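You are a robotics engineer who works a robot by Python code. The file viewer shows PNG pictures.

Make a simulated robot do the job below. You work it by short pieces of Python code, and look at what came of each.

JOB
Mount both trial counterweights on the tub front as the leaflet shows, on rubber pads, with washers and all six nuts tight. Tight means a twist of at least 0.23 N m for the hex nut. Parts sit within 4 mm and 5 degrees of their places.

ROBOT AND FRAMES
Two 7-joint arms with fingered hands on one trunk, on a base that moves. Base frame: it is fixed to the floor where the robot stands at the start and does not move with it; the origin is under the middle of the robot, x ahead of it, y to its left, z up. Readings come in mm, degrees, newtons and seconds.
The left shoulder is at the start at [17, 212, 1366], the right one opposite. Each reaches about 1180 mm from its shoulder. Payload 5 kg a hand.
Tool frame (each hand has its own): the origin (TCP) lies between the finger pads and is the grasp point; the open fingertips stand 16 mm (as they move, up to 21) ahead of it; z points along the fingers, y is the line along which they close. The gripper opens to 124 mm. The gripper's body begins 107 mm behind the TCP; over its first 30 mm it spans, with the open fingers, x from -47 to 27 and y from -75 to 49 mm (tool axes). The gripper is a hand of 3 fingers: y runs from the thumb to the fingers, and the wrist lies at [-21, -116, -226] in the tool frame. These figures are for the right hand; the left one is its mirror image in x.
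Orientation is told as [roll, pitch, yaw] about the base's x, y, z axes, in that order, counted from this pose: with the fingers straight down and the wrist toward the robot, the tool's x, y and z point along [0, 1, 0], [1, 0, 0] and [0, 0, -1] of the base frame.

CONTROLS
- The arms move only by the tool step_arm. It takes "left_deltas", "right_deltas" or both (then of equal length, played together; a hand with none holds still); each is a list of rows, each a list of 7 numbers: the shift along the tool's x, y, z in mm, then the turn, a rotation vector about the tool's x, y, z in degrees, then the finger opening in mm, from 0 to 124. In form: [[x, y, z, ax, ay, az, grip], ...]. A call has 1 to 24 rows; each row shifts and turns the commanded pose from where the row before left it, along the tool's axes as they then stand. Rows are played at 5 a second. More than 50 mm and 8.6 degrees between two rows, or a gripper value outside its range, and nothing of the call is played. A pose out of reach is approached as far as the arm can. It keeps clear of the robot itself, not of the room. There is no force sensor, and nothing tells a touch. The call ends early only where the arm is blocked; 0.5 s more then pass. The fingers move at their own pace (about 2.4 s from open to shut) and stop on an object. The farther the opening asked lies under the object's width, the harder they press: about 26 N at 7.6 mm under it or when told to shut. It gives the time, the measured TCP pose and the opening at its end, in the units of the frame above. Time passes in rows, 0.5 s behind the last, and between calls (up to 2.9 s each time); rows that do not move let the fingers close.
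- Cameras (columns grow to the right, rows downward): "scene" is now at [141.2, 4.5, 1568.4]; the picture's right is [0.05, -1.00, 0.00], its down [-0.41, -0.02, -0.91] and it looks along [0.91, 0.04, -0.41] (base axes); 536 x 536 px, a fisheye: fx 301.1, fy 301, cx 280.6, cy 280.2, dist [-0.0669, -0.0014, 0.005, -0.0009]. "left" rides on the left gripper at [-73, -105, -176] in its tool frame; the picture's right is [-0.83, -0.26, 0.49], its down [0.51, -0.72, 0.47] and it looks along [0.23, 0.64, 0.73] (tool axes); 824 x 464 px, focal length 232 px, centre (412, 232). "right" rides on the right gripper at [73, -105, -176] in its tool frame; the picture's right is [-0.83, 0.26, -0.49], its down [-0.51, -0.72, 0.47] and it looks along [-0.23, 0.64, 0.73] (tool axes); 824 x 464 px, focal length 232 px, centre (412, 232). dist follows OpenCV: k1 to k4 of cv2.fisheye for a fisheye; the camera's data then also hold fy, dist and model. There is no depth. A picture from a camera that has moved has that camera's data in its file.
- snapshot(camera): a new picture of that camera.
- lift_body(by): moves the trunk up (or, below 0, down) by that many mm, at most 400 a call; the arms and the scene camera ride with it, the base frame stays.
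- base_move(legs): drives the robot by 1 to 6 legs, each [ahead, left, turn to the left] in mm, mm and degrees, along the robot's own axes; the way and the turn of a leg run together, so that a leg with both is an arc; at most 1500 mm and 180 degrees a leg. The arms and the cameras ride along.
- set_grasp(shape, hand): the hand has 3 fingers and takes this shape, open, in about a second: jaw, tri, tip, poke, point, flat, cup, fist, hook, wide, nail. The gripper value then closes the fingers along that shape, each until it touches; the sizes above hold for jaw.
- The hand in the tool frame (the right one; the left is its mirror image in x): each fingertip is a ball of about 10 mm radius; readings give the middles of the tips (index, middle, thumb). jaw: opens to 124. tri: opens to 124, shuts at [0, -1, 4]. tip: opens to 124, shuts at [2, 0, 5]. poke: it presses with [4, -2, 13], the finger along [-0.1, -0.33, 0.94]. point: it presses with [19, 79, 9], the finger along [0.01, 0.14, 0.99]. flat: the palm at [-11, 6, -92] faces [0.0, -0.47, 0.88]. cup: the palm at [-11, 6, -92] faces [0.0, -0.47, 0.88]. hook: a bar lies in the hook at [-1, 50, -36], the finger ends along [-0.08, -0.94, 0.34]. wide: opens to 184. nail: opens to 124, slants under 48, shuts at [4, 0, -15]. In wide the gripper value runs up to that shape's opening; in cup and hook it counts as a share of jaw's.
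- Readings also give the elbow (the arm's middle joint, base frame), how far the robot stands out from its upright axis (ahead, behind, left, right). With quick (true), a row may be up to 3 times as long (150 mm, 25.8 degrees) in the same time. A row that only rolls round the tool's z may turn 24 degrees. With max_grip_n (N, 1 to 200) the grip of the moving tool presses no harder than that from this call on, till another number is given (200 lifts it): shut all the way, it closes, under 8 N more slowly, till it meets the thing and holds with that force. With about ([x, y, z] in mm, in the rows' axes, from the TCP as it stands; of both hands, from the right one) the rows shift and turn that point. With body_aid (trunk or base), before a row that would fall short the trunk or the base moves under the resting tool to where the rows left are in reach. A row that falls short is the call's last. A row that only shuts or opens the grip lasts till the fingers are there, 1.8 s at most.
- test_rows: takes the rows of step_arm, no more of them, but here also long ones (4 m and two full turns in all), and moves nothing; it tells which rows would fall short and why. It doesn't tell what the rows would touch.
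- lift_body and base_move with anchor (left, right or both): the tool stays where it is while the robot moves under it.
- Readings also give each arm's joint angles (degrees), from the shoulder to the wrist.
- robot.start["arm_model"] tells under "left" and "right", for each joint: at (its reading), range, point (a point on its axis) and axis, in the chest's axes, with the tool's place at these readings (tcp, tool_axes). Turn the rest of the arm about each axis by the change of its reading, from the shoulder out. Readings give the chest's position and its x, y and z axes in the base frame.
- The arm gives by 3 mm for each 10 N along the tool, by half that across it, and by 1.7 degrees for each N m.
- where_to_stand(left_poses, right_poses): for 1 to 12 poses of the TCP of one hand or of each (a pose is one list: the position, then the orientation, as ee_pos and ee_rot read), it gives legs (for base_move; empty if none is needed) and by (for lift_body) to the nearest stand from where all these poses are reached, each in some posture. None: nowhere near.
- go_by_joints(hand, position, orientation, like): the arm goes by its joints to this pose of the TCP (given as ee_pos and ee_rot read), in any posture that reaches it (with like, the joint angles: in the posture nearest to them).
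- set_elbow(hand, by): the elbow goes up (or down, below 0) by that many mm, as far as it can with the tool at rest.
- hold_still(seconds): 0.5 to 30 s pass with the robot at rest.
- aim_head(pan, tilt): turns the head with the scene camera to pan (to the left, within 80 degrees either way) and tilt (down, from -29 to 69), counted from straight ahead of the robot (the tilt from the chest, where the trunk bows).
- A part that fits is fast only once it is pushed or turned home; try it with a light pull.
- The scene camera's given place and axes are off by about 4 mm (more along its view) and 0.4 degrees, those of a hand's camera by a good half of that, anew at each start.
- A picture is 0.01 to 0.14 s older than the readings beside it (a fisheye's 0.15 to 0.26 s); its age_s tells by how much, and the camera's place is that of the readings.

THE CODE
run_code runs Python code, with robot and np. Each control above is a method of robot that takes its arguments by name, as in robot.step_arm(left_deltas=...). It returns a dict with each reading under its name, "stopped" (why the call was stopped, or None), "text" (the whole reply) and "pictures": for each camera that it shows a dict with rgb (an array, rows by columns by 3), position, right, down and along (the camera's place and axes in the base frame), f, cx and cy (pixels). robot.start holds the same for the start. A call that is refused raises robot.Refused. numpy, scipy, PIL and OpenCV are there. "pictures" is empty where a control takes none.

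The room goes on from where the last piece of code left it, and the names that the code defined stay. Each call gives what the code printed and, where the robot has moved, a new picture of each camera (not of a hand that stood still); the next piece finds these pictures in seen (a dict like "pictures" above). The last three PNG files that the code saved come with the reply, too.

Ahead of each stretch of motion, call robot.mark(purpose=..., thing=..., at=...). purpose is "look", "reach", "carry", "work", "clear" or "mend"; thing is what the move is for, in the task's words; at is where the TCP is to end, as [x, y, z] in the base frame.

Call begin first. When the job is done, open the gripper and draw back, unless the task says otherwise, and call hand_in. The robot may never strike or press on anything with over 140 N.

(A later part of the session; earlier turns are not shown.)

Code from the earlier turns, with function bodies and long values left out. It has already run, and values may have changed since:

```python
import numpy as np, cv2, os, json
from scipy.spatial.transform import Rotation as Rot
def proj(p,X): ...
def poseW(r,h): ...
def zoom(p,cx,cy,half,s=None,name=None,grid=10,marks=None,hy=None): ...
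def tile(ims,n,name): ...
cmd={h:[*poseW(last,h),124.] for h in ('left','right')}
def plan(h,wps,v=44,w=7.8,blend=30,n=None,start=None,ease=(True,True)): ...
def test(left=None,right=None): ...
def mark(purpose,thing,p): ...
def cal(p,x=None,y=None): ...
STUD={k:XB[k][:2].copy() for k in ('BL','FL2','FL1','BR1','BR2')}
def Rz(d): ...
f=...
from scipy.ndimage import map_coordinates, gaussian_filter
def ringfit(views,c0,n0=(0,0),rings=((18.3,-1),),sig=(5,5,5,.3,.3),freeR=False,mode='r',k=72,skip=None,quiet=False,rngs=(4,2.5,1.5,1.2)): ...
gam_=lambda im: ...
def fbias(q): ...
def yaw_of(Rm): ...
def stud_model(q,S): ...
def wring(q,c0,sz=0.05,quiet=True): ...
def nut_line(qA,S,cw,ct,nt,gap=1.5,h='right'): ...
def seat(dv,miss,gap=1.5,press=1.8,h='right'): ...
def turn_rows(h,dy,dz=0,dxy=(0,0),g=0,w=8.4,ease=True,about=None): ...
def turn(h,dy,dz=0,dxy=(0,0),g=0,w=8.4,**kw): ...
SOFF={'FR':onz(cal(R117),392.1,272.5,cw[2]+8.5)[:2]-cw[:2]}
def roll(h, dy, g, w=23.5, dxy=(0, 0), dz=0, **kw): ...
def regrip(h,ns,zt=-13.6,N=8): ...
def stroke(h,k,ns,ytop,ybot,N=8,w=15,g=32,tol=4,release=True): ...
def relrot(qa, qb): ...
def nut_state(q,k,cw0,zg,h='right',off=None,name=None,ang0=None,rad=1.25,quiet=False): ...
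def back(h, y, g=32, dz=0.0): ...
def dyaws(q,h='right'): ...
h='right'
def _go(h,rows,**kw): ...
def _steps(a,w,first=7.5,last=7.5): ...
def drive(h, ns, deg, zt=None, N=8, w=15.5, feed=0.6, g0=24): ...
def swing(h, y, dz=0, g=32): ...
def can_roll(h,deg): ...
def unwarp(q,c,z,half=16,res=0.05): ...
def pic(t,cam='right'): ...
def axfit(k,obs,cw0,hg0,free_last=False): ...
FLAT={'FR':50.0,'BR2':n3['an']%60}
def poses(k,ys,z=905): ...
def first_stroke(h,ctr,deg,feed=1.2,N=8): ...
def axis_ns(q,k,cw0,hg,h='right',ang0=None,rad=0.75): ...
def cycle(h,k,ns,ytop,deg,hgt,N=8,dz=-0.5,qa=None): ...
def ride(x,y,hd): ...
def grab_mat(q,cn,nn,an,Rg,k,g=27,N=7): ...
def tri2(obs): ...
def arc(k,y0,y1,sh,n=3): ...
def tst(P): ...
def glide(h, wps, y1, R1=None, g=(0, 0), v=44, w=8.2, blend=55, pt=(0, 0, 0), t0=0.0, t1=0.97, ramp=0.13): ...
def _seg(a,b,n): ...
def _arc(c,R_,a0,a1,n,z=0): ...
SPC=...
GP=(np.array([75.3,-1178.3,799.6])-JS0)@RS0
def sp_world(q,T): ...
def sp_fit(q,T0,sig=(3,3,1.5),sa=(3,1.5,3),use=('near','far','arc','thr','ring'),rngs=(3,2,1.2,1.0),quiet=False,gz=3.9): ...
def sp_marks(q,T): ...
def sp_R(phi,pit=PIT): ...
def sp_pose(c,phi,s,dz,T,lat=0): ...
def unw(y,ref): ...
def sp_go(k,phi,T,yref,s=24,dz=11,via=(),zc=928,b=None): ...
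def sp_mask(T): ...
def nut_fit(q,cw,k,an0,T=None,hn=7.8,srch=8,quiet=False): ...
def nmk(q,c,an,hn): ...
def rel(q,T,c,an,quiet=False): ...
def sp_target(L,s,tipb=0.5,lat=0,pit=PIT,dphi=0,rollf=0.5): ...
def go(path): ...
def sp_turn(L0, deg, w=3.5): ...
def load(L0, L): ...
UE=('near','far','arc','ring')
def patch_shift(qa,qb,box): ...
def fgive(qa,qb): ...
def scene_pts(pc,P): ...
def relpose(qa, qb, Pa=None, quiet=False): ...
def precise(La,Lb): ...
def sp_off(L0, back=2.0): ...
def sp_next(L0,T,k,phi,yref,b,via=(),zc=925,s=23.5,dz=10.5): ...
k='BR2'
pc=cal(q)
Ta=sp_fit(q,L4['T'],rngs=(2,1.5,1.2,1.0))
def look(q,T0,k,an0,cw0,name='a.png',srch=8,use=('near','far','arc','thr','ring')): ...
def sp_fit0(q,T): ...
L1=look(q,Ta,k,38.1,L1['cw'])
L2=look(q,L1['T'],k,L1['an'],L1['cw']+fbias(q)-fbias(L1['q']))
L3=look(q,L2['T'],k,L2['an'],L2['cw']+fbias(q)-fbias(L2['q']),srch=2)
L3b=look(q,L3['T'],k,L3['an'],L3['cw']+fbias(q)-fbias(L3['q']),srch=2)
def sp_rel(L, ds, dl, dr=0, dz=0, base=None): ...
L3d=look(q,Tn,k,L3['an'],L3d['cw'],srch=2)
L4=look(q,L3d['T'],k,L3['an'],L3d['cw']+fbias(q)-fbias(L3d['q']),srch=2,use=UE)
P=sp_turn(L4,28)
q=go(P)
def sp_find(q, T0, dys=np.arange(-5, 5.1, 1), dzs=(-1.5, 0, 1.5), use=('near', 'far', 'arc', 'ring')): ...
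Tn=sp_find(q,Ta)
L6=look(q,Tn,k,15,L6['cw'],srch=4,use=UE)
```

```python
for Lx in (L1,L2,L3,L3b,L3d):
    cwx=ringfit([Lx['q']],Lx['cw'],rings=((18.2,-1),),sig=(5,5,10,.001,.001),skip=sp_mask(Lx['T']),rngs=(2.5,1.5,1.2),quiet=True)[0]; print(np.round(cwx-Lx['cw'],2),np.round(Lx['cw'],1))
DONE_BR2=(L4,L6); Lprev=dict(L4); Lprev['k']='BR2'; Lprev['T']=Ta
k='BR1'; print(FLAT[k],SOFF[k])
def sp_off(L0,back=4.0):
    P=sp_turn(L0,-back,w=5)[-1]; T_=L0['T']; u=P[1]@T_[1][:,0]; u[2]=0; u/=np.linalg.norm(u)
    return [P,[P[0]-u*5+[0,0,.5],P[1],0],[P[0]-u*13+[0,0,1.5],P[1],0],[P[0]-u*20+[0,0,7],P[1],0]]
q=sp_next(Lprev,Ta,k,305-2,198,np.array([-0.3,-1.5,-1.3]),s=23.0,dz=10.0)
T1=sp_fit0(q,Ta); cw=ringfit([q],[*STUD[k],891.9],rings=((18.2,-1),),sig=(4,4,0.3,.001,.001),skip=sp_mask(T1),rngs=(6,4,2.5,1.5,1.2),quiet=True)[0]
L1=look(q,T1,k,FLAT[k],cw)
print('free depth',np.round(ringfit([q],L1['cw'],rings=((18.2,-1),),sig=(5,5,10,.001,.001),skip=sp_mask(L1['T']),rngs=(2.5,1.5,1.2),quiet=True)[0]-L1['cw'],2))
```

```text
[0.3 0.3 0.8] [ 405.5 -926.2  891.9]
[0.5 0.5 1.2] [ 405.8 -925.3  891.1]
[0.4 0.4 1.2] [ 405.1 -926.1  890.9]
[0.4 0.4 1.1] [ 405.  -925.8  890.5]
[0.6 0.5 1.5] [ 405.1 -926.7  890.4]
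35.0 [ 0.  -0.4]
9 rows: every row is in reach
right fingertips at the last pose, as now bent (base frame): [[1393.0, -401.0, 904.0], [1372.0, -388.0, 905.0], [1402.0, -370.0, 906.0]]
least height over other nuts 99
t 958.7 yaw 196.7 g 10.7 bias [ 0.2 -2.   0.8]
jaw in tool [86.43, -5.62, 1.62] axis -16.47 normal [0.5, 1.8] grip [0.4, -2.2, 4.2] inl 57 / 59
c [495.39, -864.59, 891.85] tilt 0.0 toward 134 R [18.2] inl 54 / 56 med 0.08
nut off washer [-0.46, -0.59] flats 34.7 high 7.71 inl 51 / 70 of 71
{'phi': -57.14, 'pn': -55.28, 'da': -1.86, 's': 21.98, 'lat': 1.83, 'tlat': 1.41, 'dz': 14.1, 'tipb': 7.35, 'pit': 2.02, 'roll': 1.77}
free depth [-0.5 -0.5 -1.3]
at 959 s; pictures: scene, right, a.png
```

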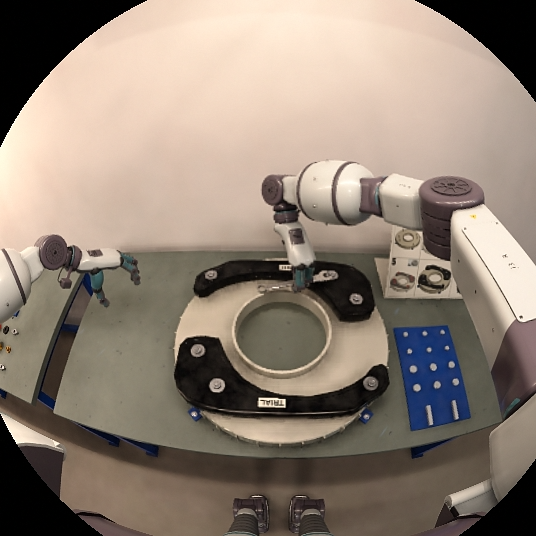

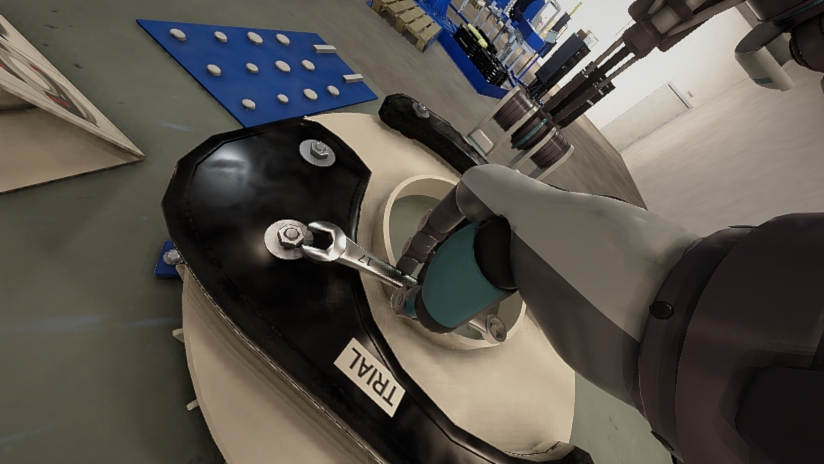

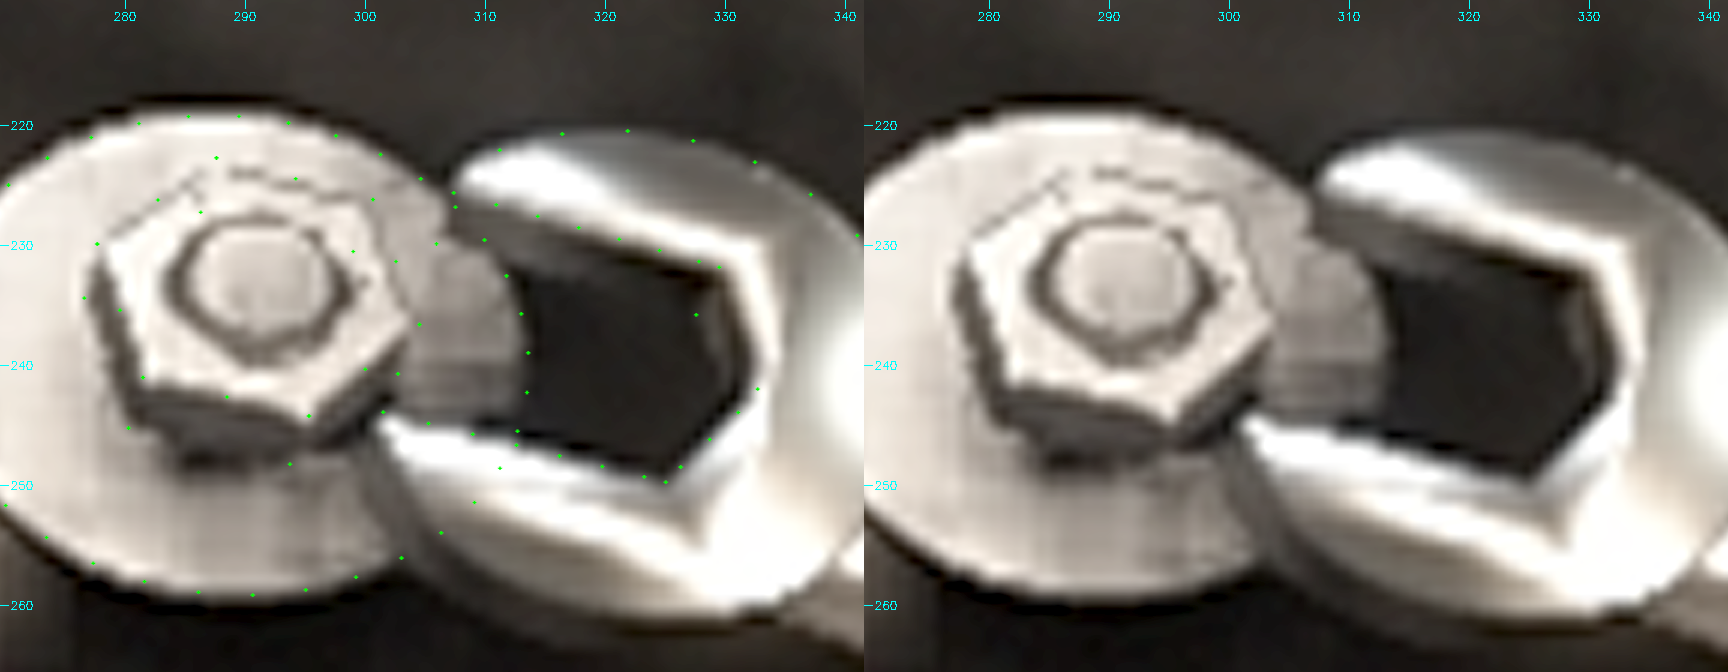

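```python
def nutang(q,kk,an0,srch=14):
    cw_=ringfit([q],[*STUD[kk],891.9],rings=((18.2,-1),),sig=(4,4,0.3,.001,.001),rngs=(4,2.5,1.5,1.2),quiet=True)[0]; c_,an_,hn_=nut_fit(q,cw_,kk,an0,None,srch=srch); u=proj(cal(q),c_)
    return gam_(zoom(q,u[0],u[1],24,14,hy=20,marks=nmk(q,c_,an_,hn_)))
im=nutang(q,'BR2',20)
def sp_tgt(L,s,tipb,tlat,dphi,pit=3.5): return sp_target(L,s,tipb=tipb,lat=tlat-12.9*np.sin(np.radians(dphi)),dphi=dphi,pit=pit)
tg=sp_tgt(L1,20.8,0.8,0.6,-4); mark('work','hex nut',tg[0])
q=go(plan(h,[tuple(tg)],n=3))
L2=look(q,L1['T'],k,L1['an'],L1['cw']+fbias(q)-fbias(L1['q']))
print('free depth',np.round(ringfit([q],L2['cw'],rings=((18.2,-1),),sig=(5,5,10,.001,.001),skip=sp_mask(L2['T']),rngs=(2.5,1.5,1.2),quiet=True)[0]-L2['cw'],2))
tile([im],1,'b.png')
```

```text
nut off washer [-0.72, 0.5] flats 14.8 high 7.65 inl 55 / 62 of 64
t 959.8 yaw 194.6 g 10.7 [[9.2, 13.1, 5.5], [-14.7, 13.9, 3.7], [1.3, -17.5, 4.2]] bias [-0.5 -1.3 -0.1] dyaw 0.01
jaw in tool [86.4, -5.75, 0.87] axis -16.33 normal [-0.1, 0.8] grip [0.3, -2.5, 4.2] inl 59 / 59
c [493.84, -864.54, 890.9] tilt 0.0 toward 48 R [18.2] inl 53 / 53 med 0.17
nut off washer [-0.29, -0.4] flats 32.3 high 8.03 inl 49 / 65 of 66
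{'phi': -59.11, 'pn': -57.72, 'da': -1.39, 's': 20.75, 'lat': 1.96, 'tlat': 1.65, 'dz': 8.61, 'tipb': 1.59, 'pit': 3.25, 'roll': -0.07}
free depth [0.4 0.3 0.9]
at 960 s; pictures: scene, right, a.png, b.png
```

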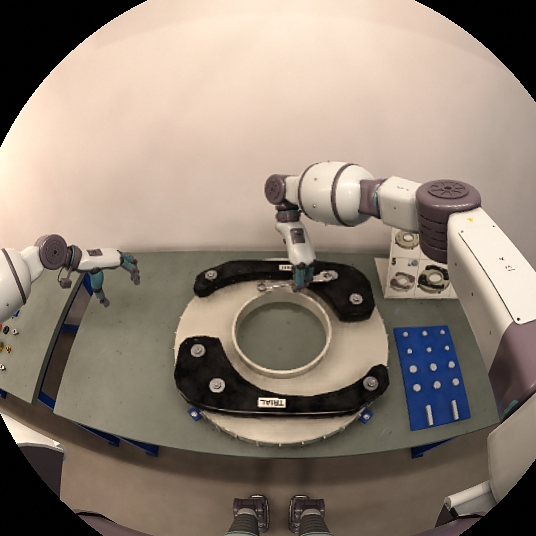

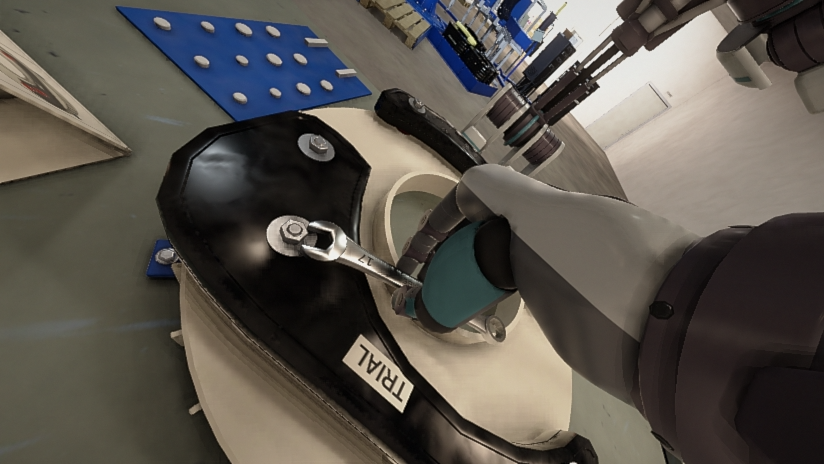

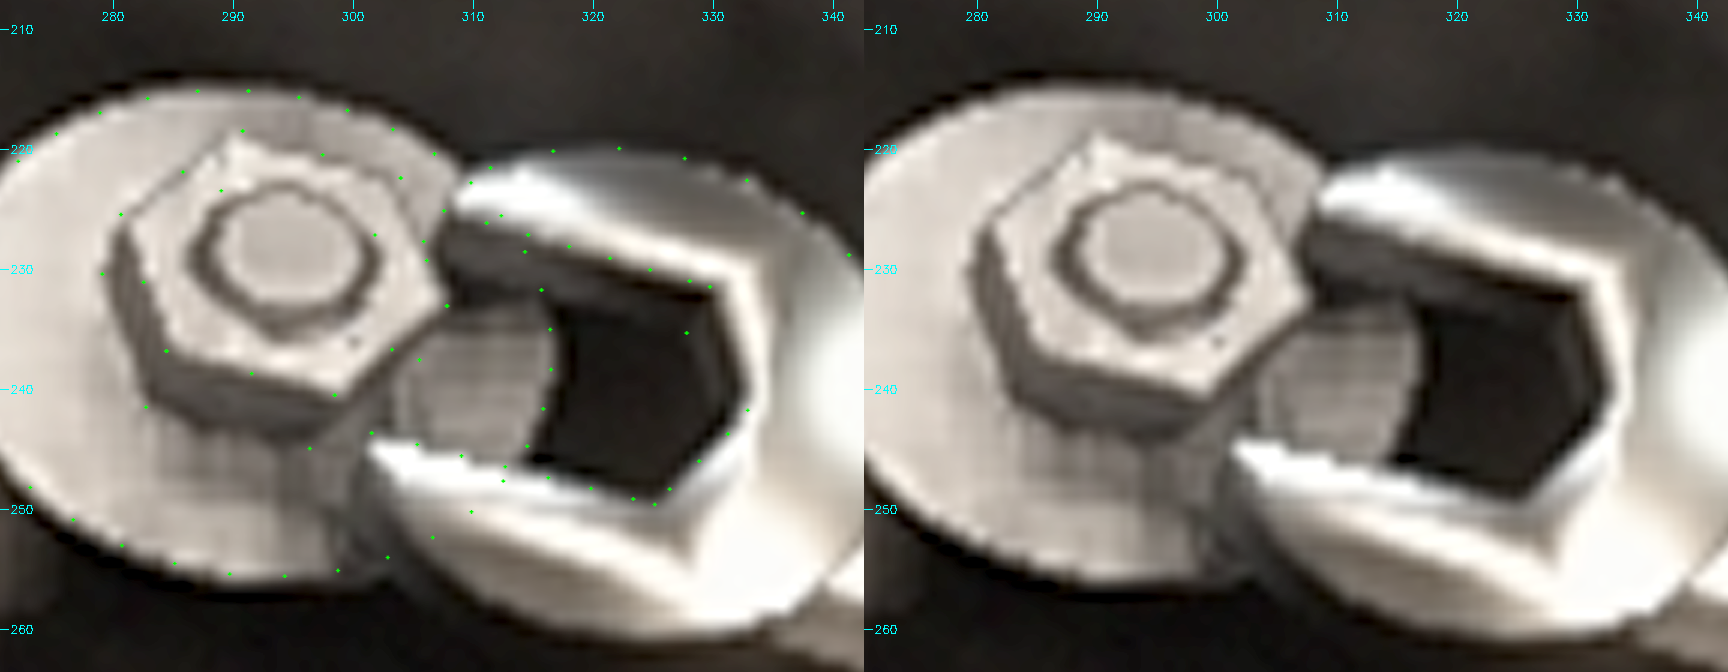

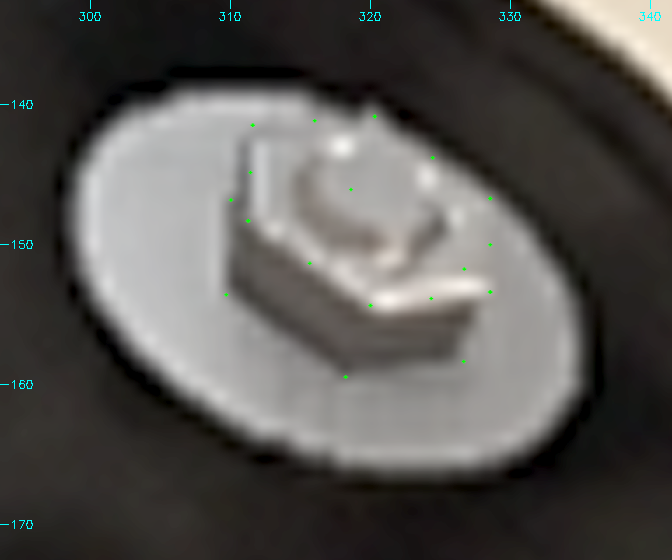

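```python
def sp_enter(L,t0=-0.35,tipb=None,dp=-3.0):
    tb=L['tipb']+0.2 if tipb is None else tipb
    return [sp_tgt(L,s,tb,t0+tl,dp*f,pit=L['pit']) for s,tl,f in ((19.4,1.0,1),(17.9,0.5,1),(16.8,-0.3,1),(15.8,-1.1,1),(14.4,-1.4,0.8))]
q=go(sp_enter(L2,dp=-2.5))
Tn=sp_find(q,L2['T'])
L3=look(q,Tn,k,33.5,L2['cw']+fbias(q)-fbias(L2['q']),srch=2)
```

```text
t 961.0 yaw 194.0 g 10.7 [[9.2, 13.1, 5.5], [-14.7, 13.9, 3.7], [1.0, -18.0, 2.9]] bias [ 1.  -0.4 -1.4] dyaw -0.1
find [-0.8  1.  -0.2 -1. ]
jaw in tool [86.04, -7.15, -0.59] axis -17.41 normal [-0.9, 0.4] grip [0.1, -2.3, 3.9] inl 55 / 58
c [493.87, -864.76, 889.66] tilt 0.0 toward 32 R [18.2] inl 48 / 48 med 0.17
nut off washer [-0.5, -0.29] flats 34.6 high 8.02 inl 39 / 49 of 49
{'phi': -58.75, 'pn': -55.36, 'da': -3.39, 's': 14.06, 'lat': 2.62, 'tlat': 1.86, 'dz': 10.48, 'tipb': 3.63, 'pit': 2.46, 'roll': -0.63}
at 961 s; pictures: scene, right, a.png
```

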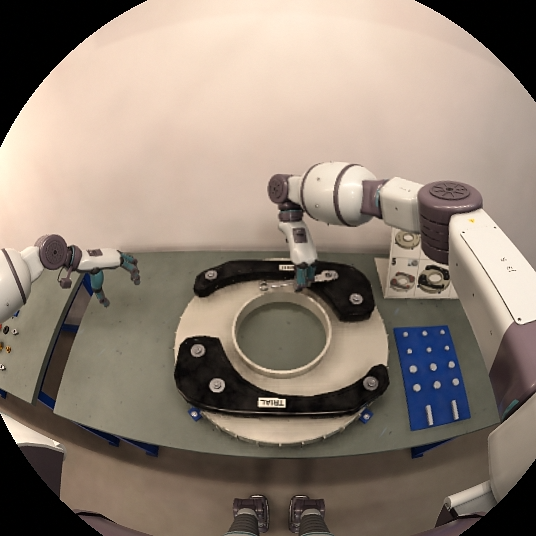

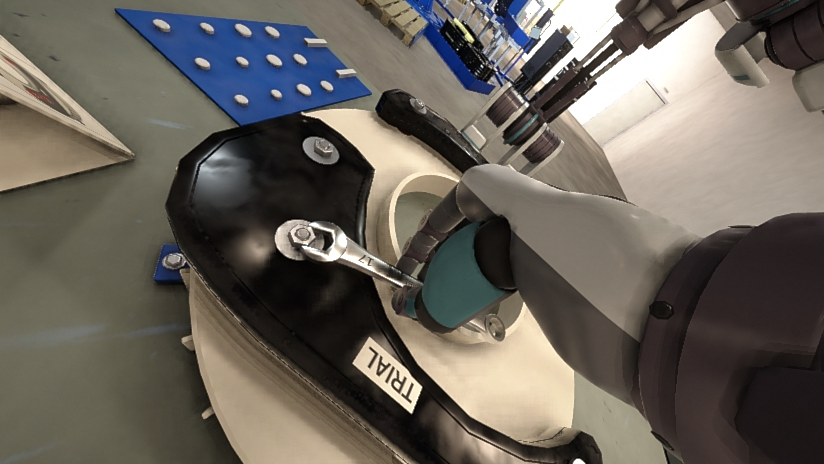

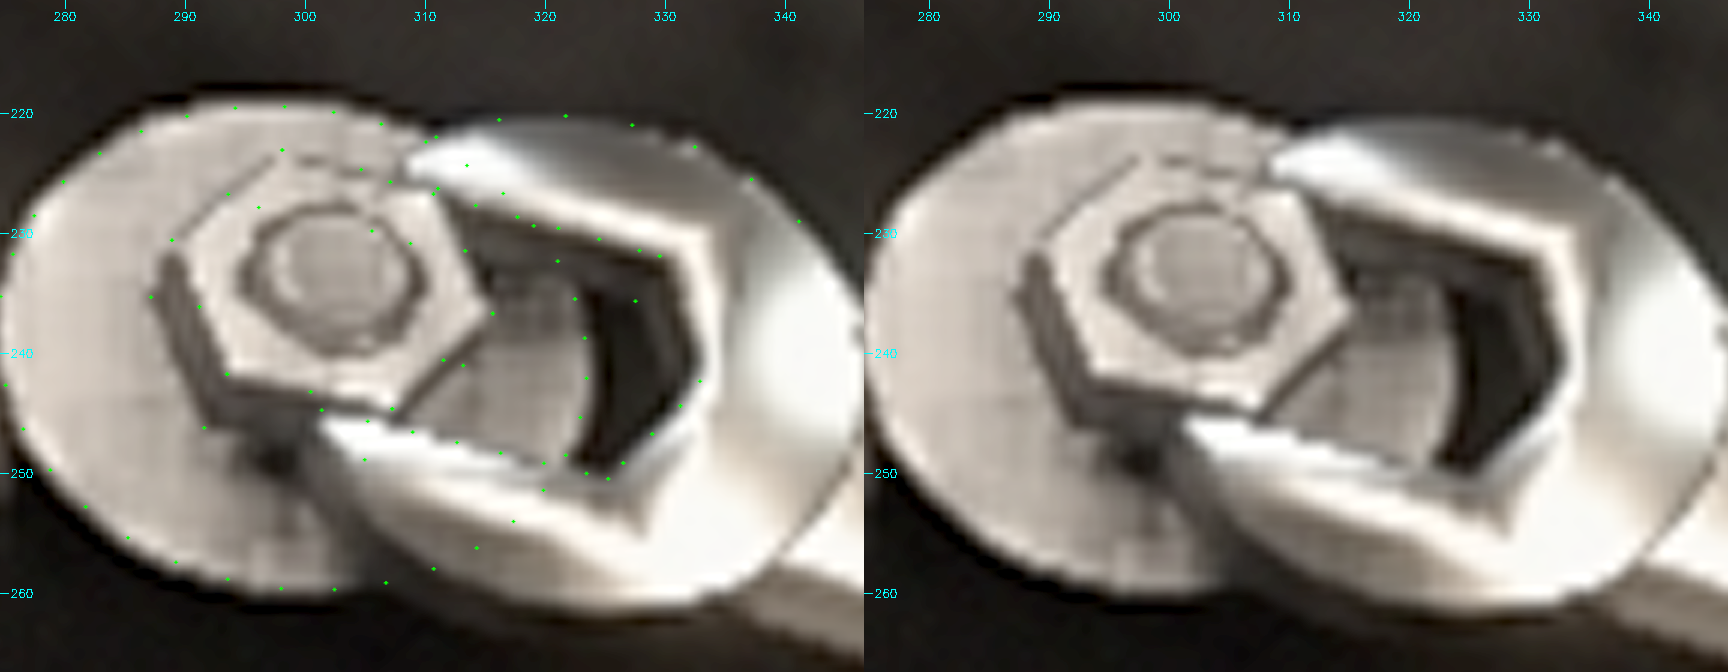

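```python
def sp_home(L,pn=None,dl=1.1,dr=None,dz=0.3,s1=1.2):
    Lx=dict(L); Lx['pn']=L['pn'] if pn is None else pn; dr=(Lx['pn']-L['phi'])-0.3 if dr is None else dr; D=L['s']-s1
    return [sp_rel(Lx,D*f,dl*g,dr*g,dz*g) for f,g in ((0.14,0.6),(0.42,1),(0.72,1),(0.92,1),(1,1))]
q=go(sp_home(L3,pn=-56.0,dr=2.0))
Tn=sp_find(q,L3['T'],use=UE)
L4=look(q,Tn,k,33.8,np.r_[L3['cw'][:2],891.5],srch=2,use=UE)
```

```text
t 962.1 yaw 196.0 g 10.7 [[9.2, 13.1, 5.5], [-14.7, 13.9, 3.7], [1.0, -18.0, 2.9]] bias [-0.6 -0.4 -0.3] dyaw -0.39
find [-0.   1.  -0.9 -1. ]
jaw in tool [85.19, -8.13, -1.83] axis -17.44 normal [-1.6, 1.3] grip [-0.7, -3.3, 3.8] inl 39 / 51
c [493.76, -864.4, 891.5] tilt 0.0 toward 43 R [18.2] inl 25 / 25 med 0.05
nut off washer [-0.42, -0.21] flats 35.0 high 7.9 inl 18 / 20 of 20
{'phi': -56.99, 'pn': -55.0, 'da': -1.99, 's': 2.24, 'lat': 2.31, 'tlat': 1.86, 'dz': 11.13, 'tipb': 4.46, 'pit': 1.65, 'roll': -0.19}
at 962 s; pictures: scene, right, a.png
```

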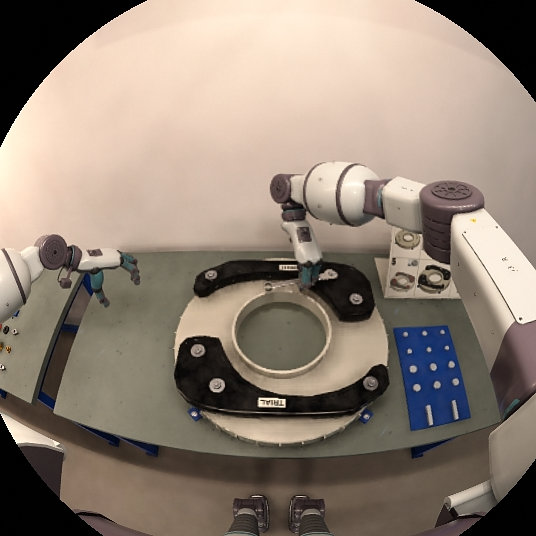

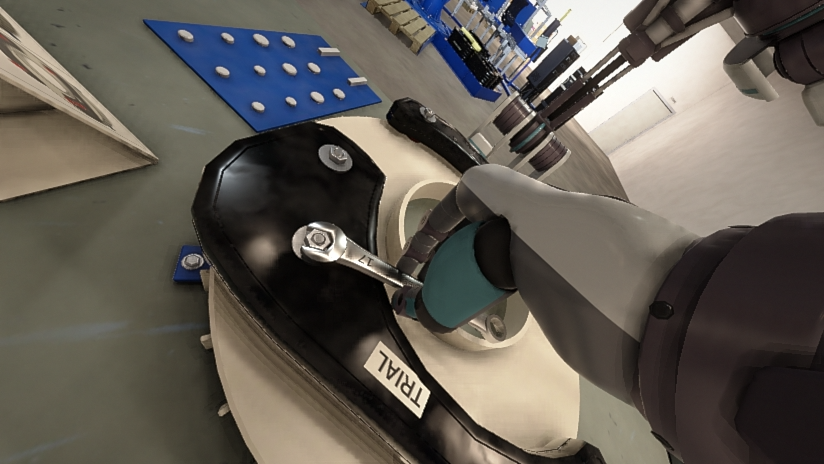

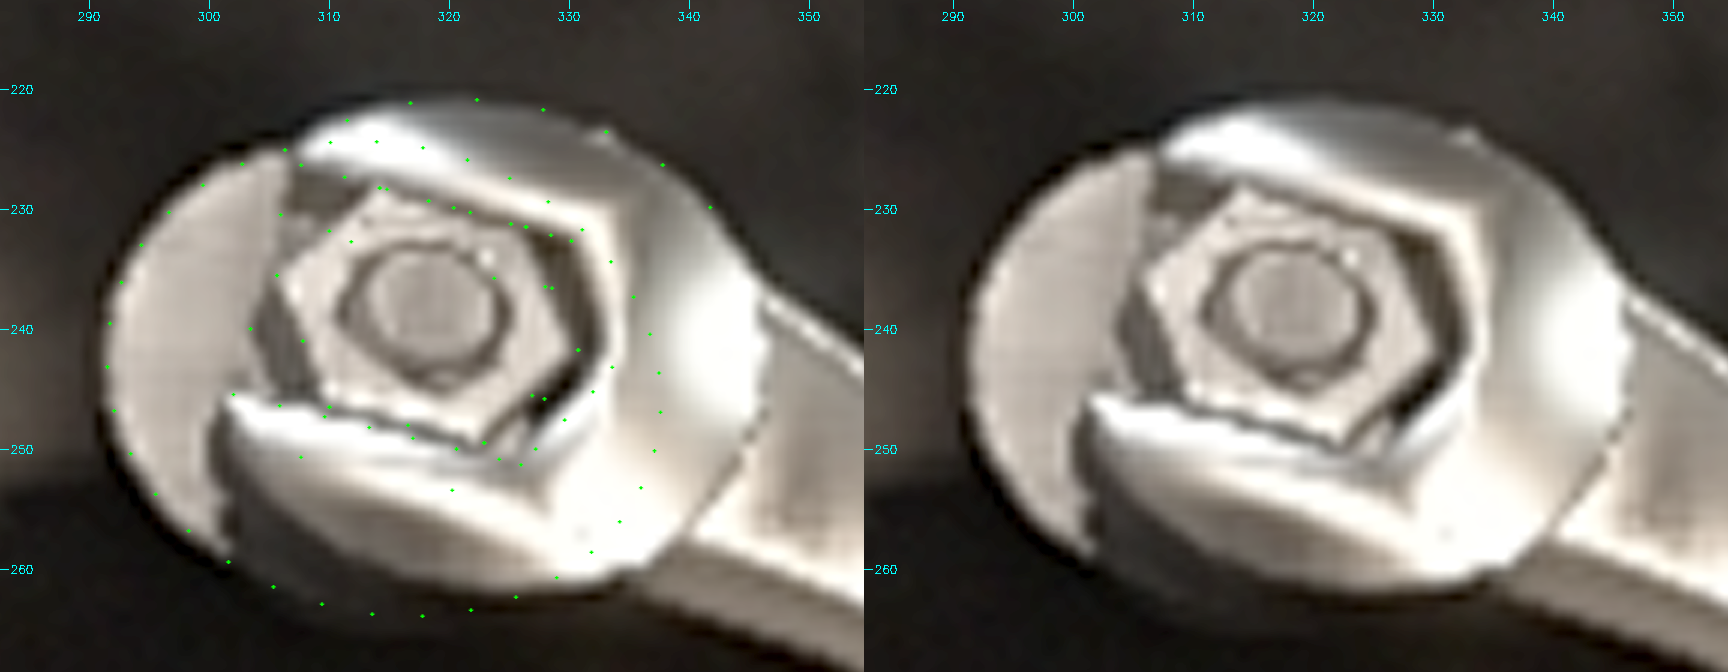

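```python
def sp_turn(L0,deg,w=3.5,push=0.0):
    ax=L0['c']-fbias(L0['q']); p0,R_0=cmd[h][0],cmd[h][1]; n=max(2,int(np.ceil(abs(deg)/w))); u=Rz(L0['pn'])[:,0]
    return [[ax+Rz(-deg*f)@(p0+u*push*min(1,f*n/2)-ax),Rz(-deg*f)@R_0,0] for f in np.linspace(0,1,n+1)[1:]]
def ray_to(T_,z):
    # the same picture of the jaw, at another depth: turned about the grip so that the jaw's origin lies at tool z
    cam=np.array([73,-105,-176.]); o=cam+(T_[0]-cam)*(z-cam[2])/(T_[0][2]-cam[2]); g=T_[0]+T_[1]@GP; a=T_[0]-g; b=o-g
    Q=Rot.align_vectors([b/np.linalg.norm(b)],[a/np.linalg.norm(a)])[0].as_matrix(); return o,Q@T_[1]
def sp_find(q,T0,use=('near','far','arc','ring')):
    pc=cal(q); img=np.log(q['rgb'].astype(float).mean(-1)+25)*100; smp=lambda P:map_coordinates(img,P.T[::-1],order=1); g=T0[0]+T0[1]@GP; best=None
    for da in np.arange(-2.8,2.9,0.4):
        for dy in np.arange(-2.8,4.3,0.7):
          for dx in (-1.4,-.7,0,.7,1.4):
            Q=Rz(da); Tt=(g+Q@(T0[0]-g)+[dx,dy,0],Q@T0[1]); c,Rw=sp_world(q,Tt); s=0
            for nm in use:
                U=proj(pc,c+SPC[nm]@Rw.T); D=np.gradient(U,axis=0); N=np.c_[D[:,1],-D[:,0]]; N/=np.linalg.norm(N,axis=1)[:,None]; s+=np.sqrt(np.abs((smp(U-N*.6)-smp(U+N*.6)).clip(-50,50).mean()))
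            if best is None or s>best[0]: best=(s,Tt,(da,dy,dx))
    print('find',np.round(best[2],1)); return best[1]
P=sp_turn(L4,59,w=4.0,push=0.8); mark('work','hex nut',P[-1][0]); t=test(right=P); assert 'every row' in t['text']
q=go(P)
Tn=sp_find(q,ray_to(L4['T'],2.5),use=UE)
L6=look(q,Tn,k,34.5-55,L4['cw'],srch=4,use=UE); load(L4,L6)
```

```text
15 rows: every row is in reach
right fingertips at the last pose, as now bent (base frame): [[1474.0, -355.0, 900.0], [1474.0, -331.0, 903.0], [1505.0, -348.0, 901.0]]
t 965.5 yaw 137.0 g 9.9 [[8.8, 12.5, 4.9], [-16.6, 14.3, 4.1], [-0.1, -15.3, 3.5]] bias [-0.3 -0.2 -1.2] dyaw -0.16
find [ 0.8 -0.7  1.4]
jaw in tool [86.41, -5.68, 1.33] axis -15.6 normal [0.1, 3.3] grip [0.3, -3.6, 4.5] inl 40 / 51
c [494.44, -864.51, 891.5] tilt 0.0 toward -54 R [18.2] inl 21 / 21 med 0.09
nut off washer [0.41, -0.12] flats 35.4 high 7.72 inl 9 / 9 of 9
{'phi': -117.65, 'pn': -114.61, 'da': -3.04, 's': 1.0, 'lat': -1.38, 'tlat': -2.07, 'dz': 6.98, 'tipb': 0.04, 'pit': 2.9, 'roll': 1.73}
commanded 59.0 spanner turned 60.7 | hand give (tool) [-0.4 -0.1  0.9] yaw give 0.23 | washer moved in tool [-1.1  0.3 -1. ] | jaw moved in tool [1.2 2.5 3.2]
at 966 s; pictures: scene, right, a.png
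```

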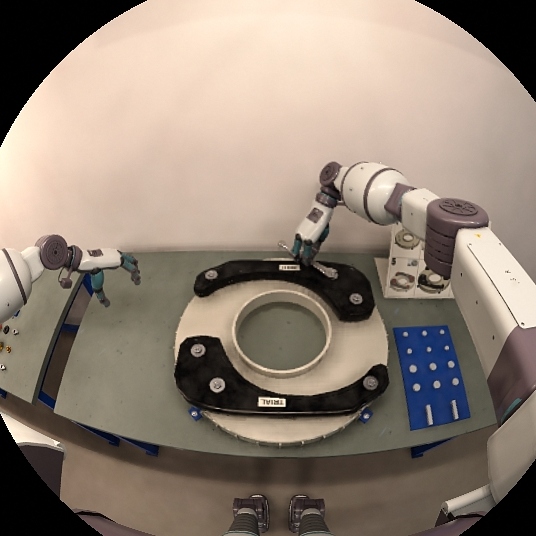

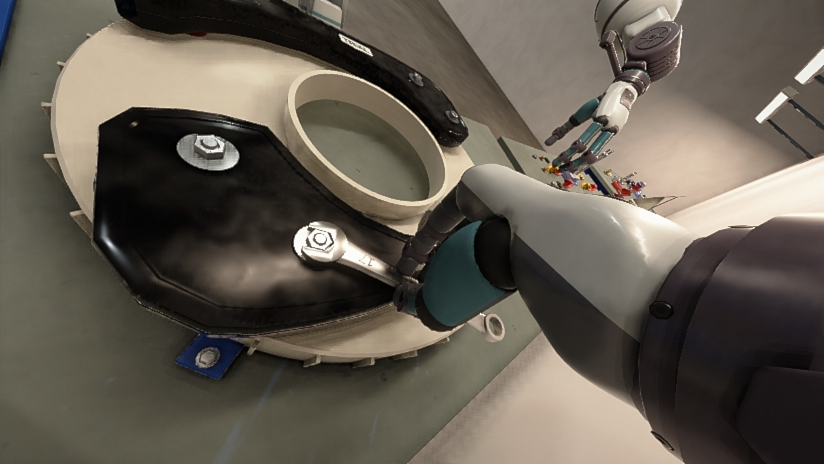

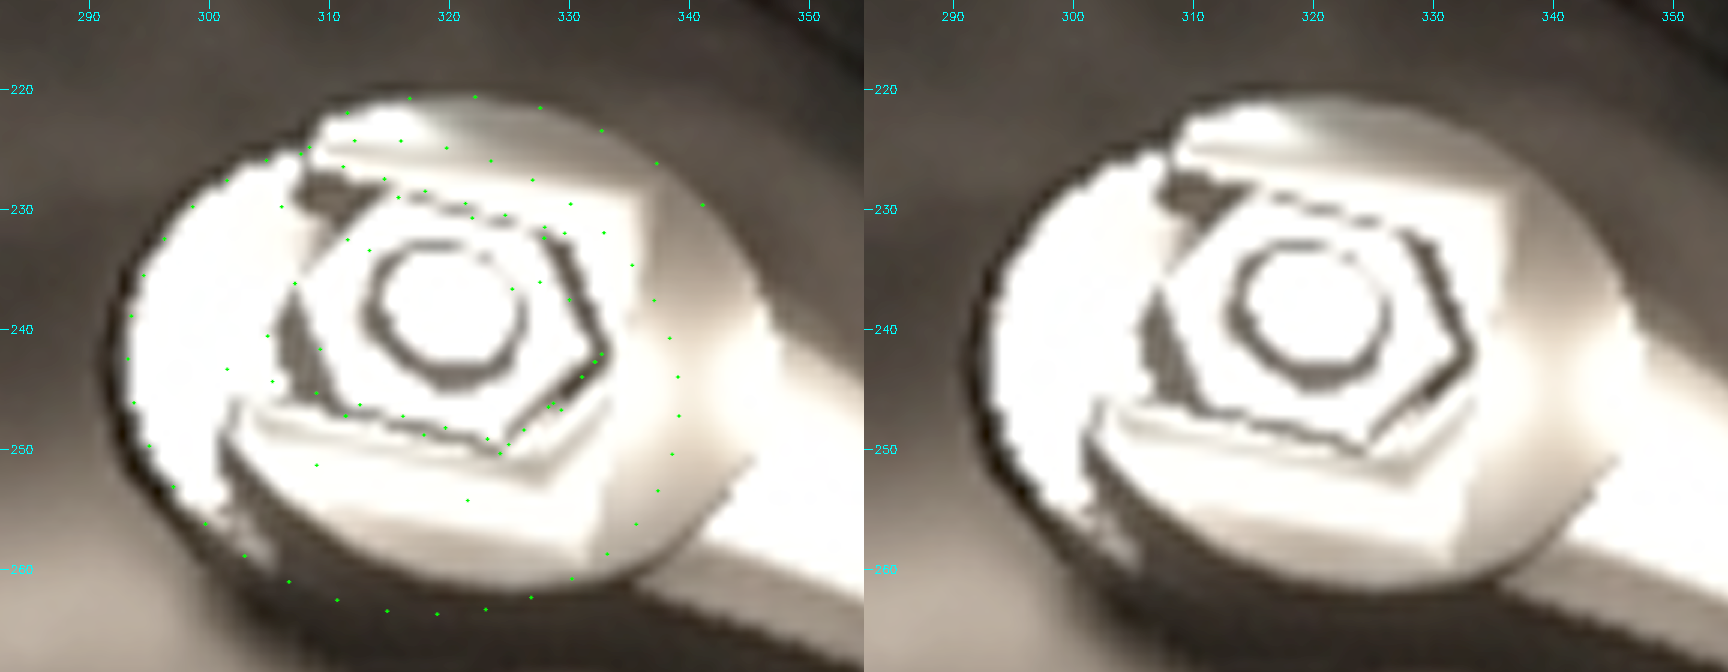

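```python
P=sp_turn(L6,14,w=3.5)
for p_,R_,_ in (cmd[h],P[-1]): print('wrist',np.round(p_+R_@[-21,-116,-226]),'cam',np.round(p_+R_@[73,-105,-176]),'ring',np.round(p_+R_@[-110,28,0]),'tcp',np.round(p_))
t=test(right=P); assert 'every row' in t['text']
mark('work','hex nut',P[-1][0]); q=go(P)
Tn=sp_find(q,ray_to(L4['T'],2.5),use=UE)
L7=look(q,Tn,k,35.4-14,L4['cw'],srch=4,use=UE); load(L6,L7)
```

```text
wrist [ 647. -875. 1128.] cam [ 575. -932. 1074.] ring [ 604. -697.  913.] tcp [ 549. -796.  906.]
wrist [ 640. -911. 1128.] cam [ 557. -950. 1074.] ring [ 641. -728.  913.] tcp [ 564. -812.  906.]
4 rows: every row is in reach
right fingertips at the last pose, as now bent (base frame): [[1494.0, -353.0, 900.0], [1500.0, -329.0, 903.0], [1523.0, -352.0, 901.0]]
t 966.8 yaw 123.0 g 9.9 [[8.8, 12.5, 4.9], [-16.6, 14.3, 4.1], [-0.1, -15.3, 3.5]] bias [-0.6 -0.3  0.2] dyaw -0.03
find [ 1.6 -1.4  0.7]
jaw in tool [86.14, -4.78, 2.41] axis -14.19 normal [1.1, 2.2] grip [-0.0, -4.8, 4.0] inl 36 / 42
c [493.67, -864.03, 891.5] tilt 0.0 toward -16 R [18.2] inl 22 / 23 med 0.1
nut off washer [0.42, -0.32] flats 19.7 high 7.71 inl 10 / 11 of 11
{'phi': -132.98, 'pn': -130.3, 'da': -2.68, 's': 1.52, 'lat': -1.46, 'tlat': -2.06, 'dz': 7.0, 'tipb': -0.26, 'pit': 4.38, 'roll': 0.87}
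commanded 14.0 spanner turned 15.3 | hand give (tool) [ 0.2  0.1 -1.4] yaw give 0.13 | washer moved in tool [0.3 0.8 1.1] | jaw moved in tool [-0.3  0.9  1.1]
at 967 s; pictures: scene, right, a.png
```

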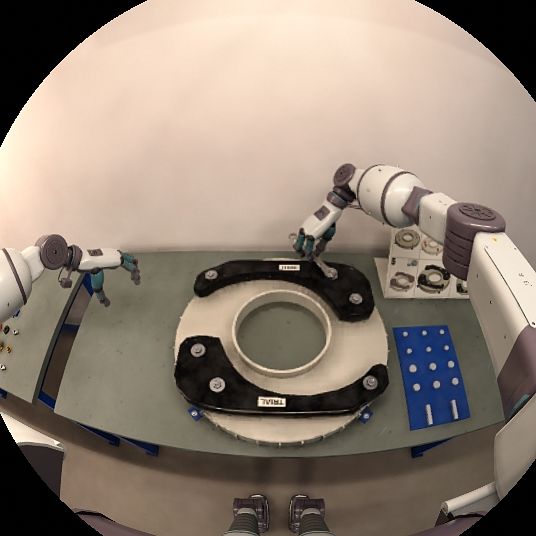

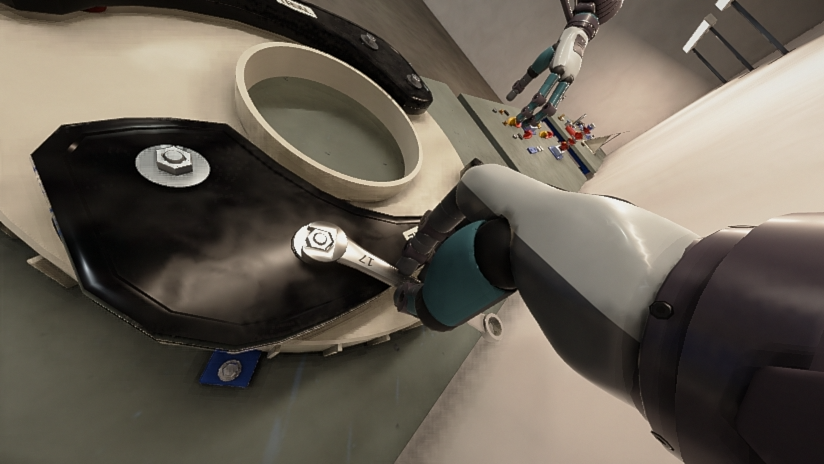

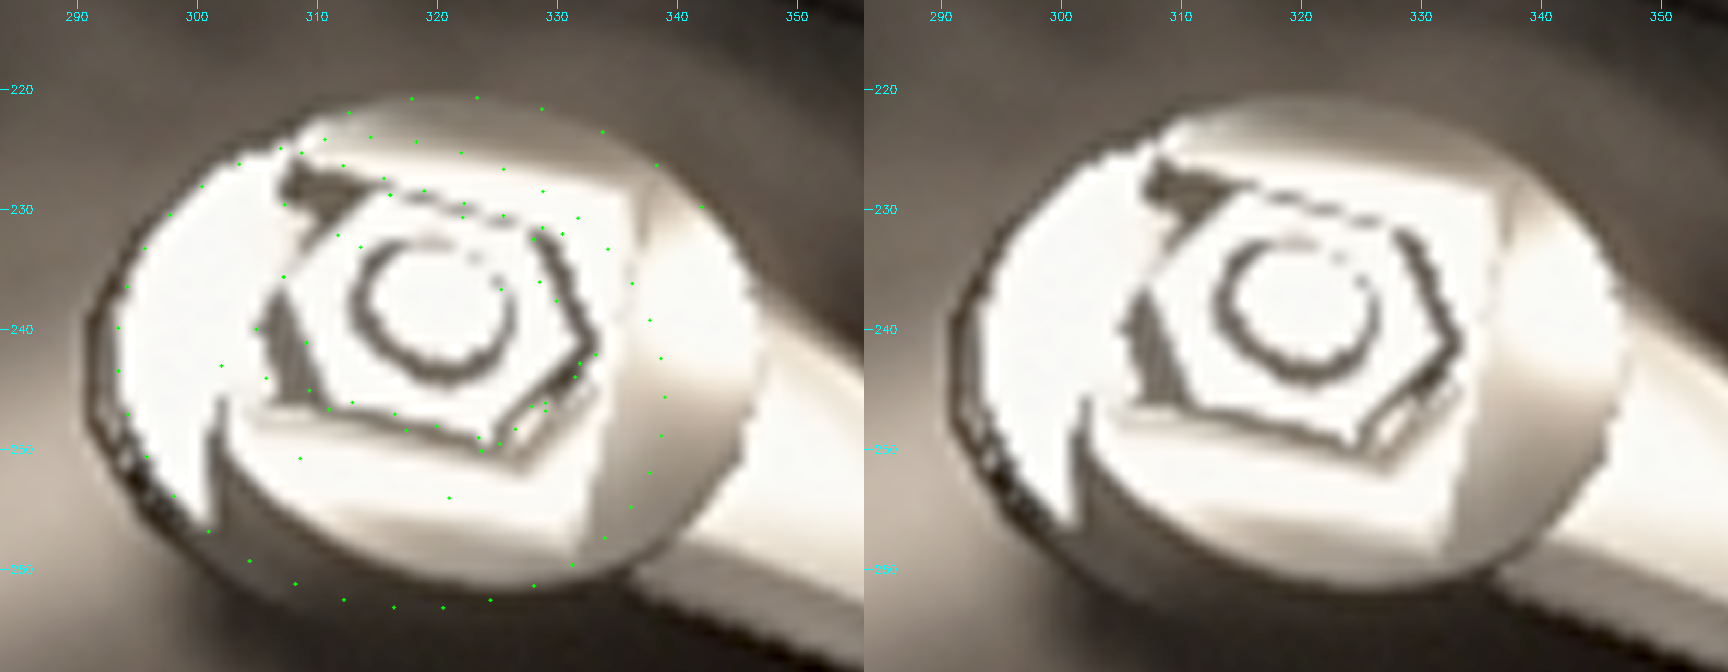

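```python
Qs=[DONE_BR2[0]['q'],L2['q'],L4['q'],L6['q'],L7['q']]
tile([gam_(zoom(x,420,285,100,4.5,hy=65)) for x in (L1['q'],L4['q'],L6['q'],L7['q'])],2,'a.png')
pc=cal(q); p_,R_=poseW(q['read'],h)
f=lambda X:proj(pc,p_+R_@np.array(X,float))
Xr=Ta[0]+Ta[1]@[-189.9,41.8,1.5]; print(Xr,f(Xr)); print('ring jac',[np.round(f(Xr+e)-f(Xr),2) for e in np.eye(3)]); print('jaw jac',[np.round(f(Ta[0]+e)-f(Ta[0]),2) for e in np.eye(3)]); print('grip jac',[np.round(f([15,0,4]+e)-f([15,0,4]),2) for e in np.eye(3)],f([15,0,4]))
```

```text
Traceback (most recent call last):
  File "code286", line 3, in <module>
    tile([gam_(zoom(x,420,285,100,4.5,hy=65)) for x in (L1['q'],L4['q'],L6['q'],L7['q'])],2,'a.png')
               ~~~~^^^^^^^^^^^^^^^^^^^^^^^^^
  File "code7", line 19, in zoom
    im=cv2.warpAffine(img,M,(2*half*s,2*hy*s),flags=cv2.INTER_CUBIC)
cv2.error: OpenCV(4.12.0) :-1: error: (-5:Bad argument) in function 'warpAffine'
> Overload resolution failed:
>  - Can't parse 'dsize'. Sequence item with index 0 has a wrong type
>  - Can't parse 'dsize'. Sequence item with index 0 has a wrong type
at 967 s; pictures: none, as the robot has not moved
```

```python
tile([gam_(zoom(x,440,295,75,6,hy=55)) for x in (L1['q'],L4['q'],L6['q'],L7['q'])],2,'a.png')
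pc=cal(q); p_,R_=poseW(q['read'],h)
f=lambda X:proj(pc,p_+R_@np.array(X,float))
Xr=Ta[0]+Ta[1]@[-189.9,41.8,1.5]; print(Xr,f(Xr)); print('ring jac',[np.round(f(Xr+e)-f(Xr),2) for e in np.eye(3)]); print('jaw jac',[np.round(f(Ta[0]+e)-f(Ta[0]),2) for e in np.eye(3)]); print('grip jac',[np.round(f([15,0,4]+e)-f([15,0,4]),2) for e in np.eye(3)],f([15,0,4]))
```

```text
[-107.9    8.3   -4.9] [503.1 320.8]
ring jac [array([-0.7, -0.4]), array([ 0. , -0.9]), array([-0.8,  0.2])]
jaw jac [array([-1.1, -0.6]), array([ 0.6, -0.9]), array([-0.2,  0.5])]
grip jac [array([-0.9, -0.5]), array([ 0.3, -0.9]), array([-0.5,  0.4])] [395.9 274.8]
at 967 s; pictures: a.png
```

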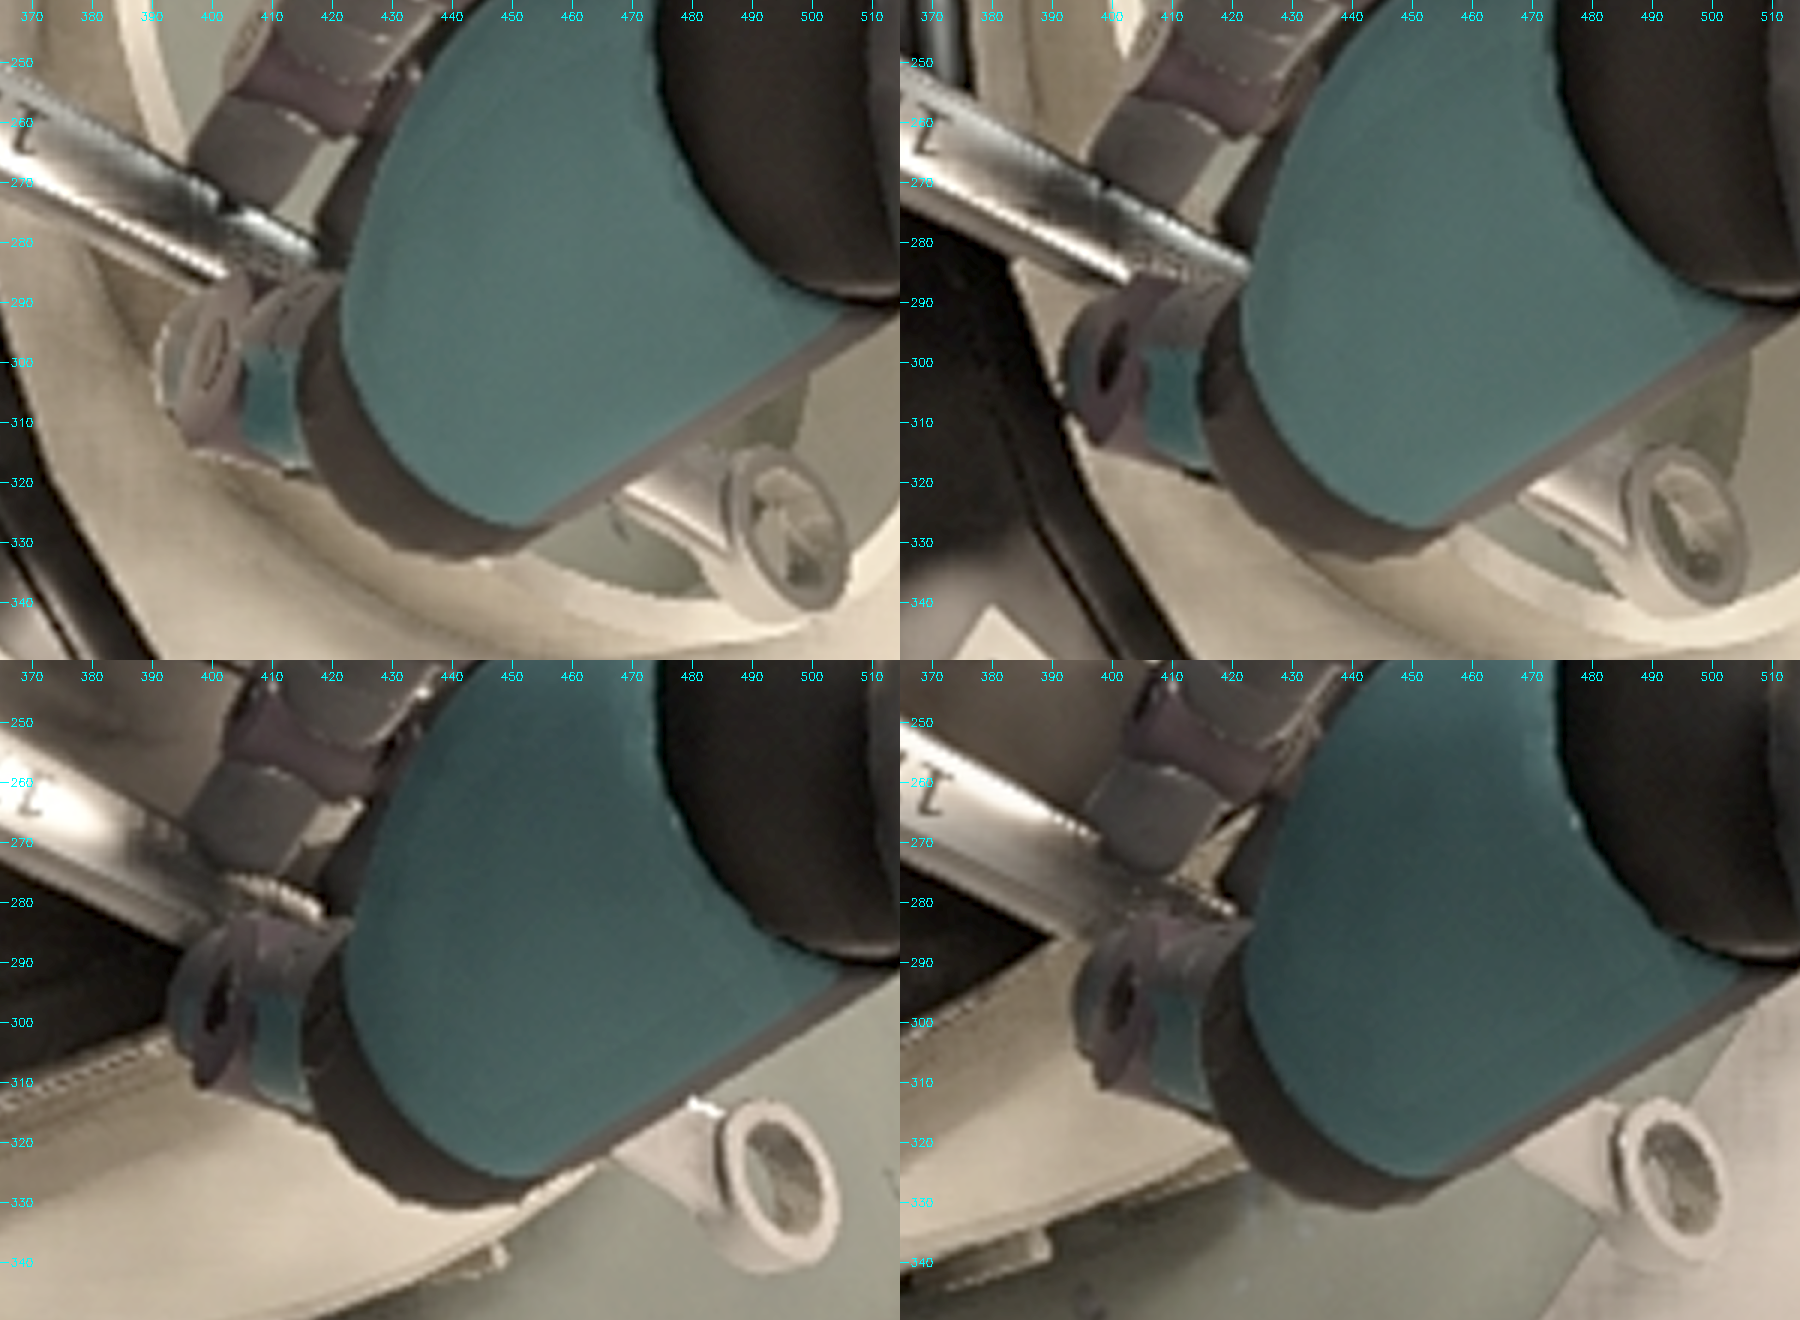

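```python
P=sp_turn(L7,-4.0,w=2.5); mark('clear','hex nut',P[-1][0]); q=go(P)
q8=q
tile([gam_(zoom(x,440,295,75,6,hy=55)) for x in (L7['q'],q8)]+[gam_(zoom(x,335,245,45,10,hy=33)) for x in (L7['q'],q8)],2,'a.png')
```

```text
t 967.7 yaw 127.0 g 9.6 [[8.8, 12.5, 4.9], [-16.6, 14.3, 4.1], [-0.1, -15.3, 3.5]] bias [-0.1 -1.  -0.1] dyaw -0.36
at 968 s; pictures: scene, right, a.png
```

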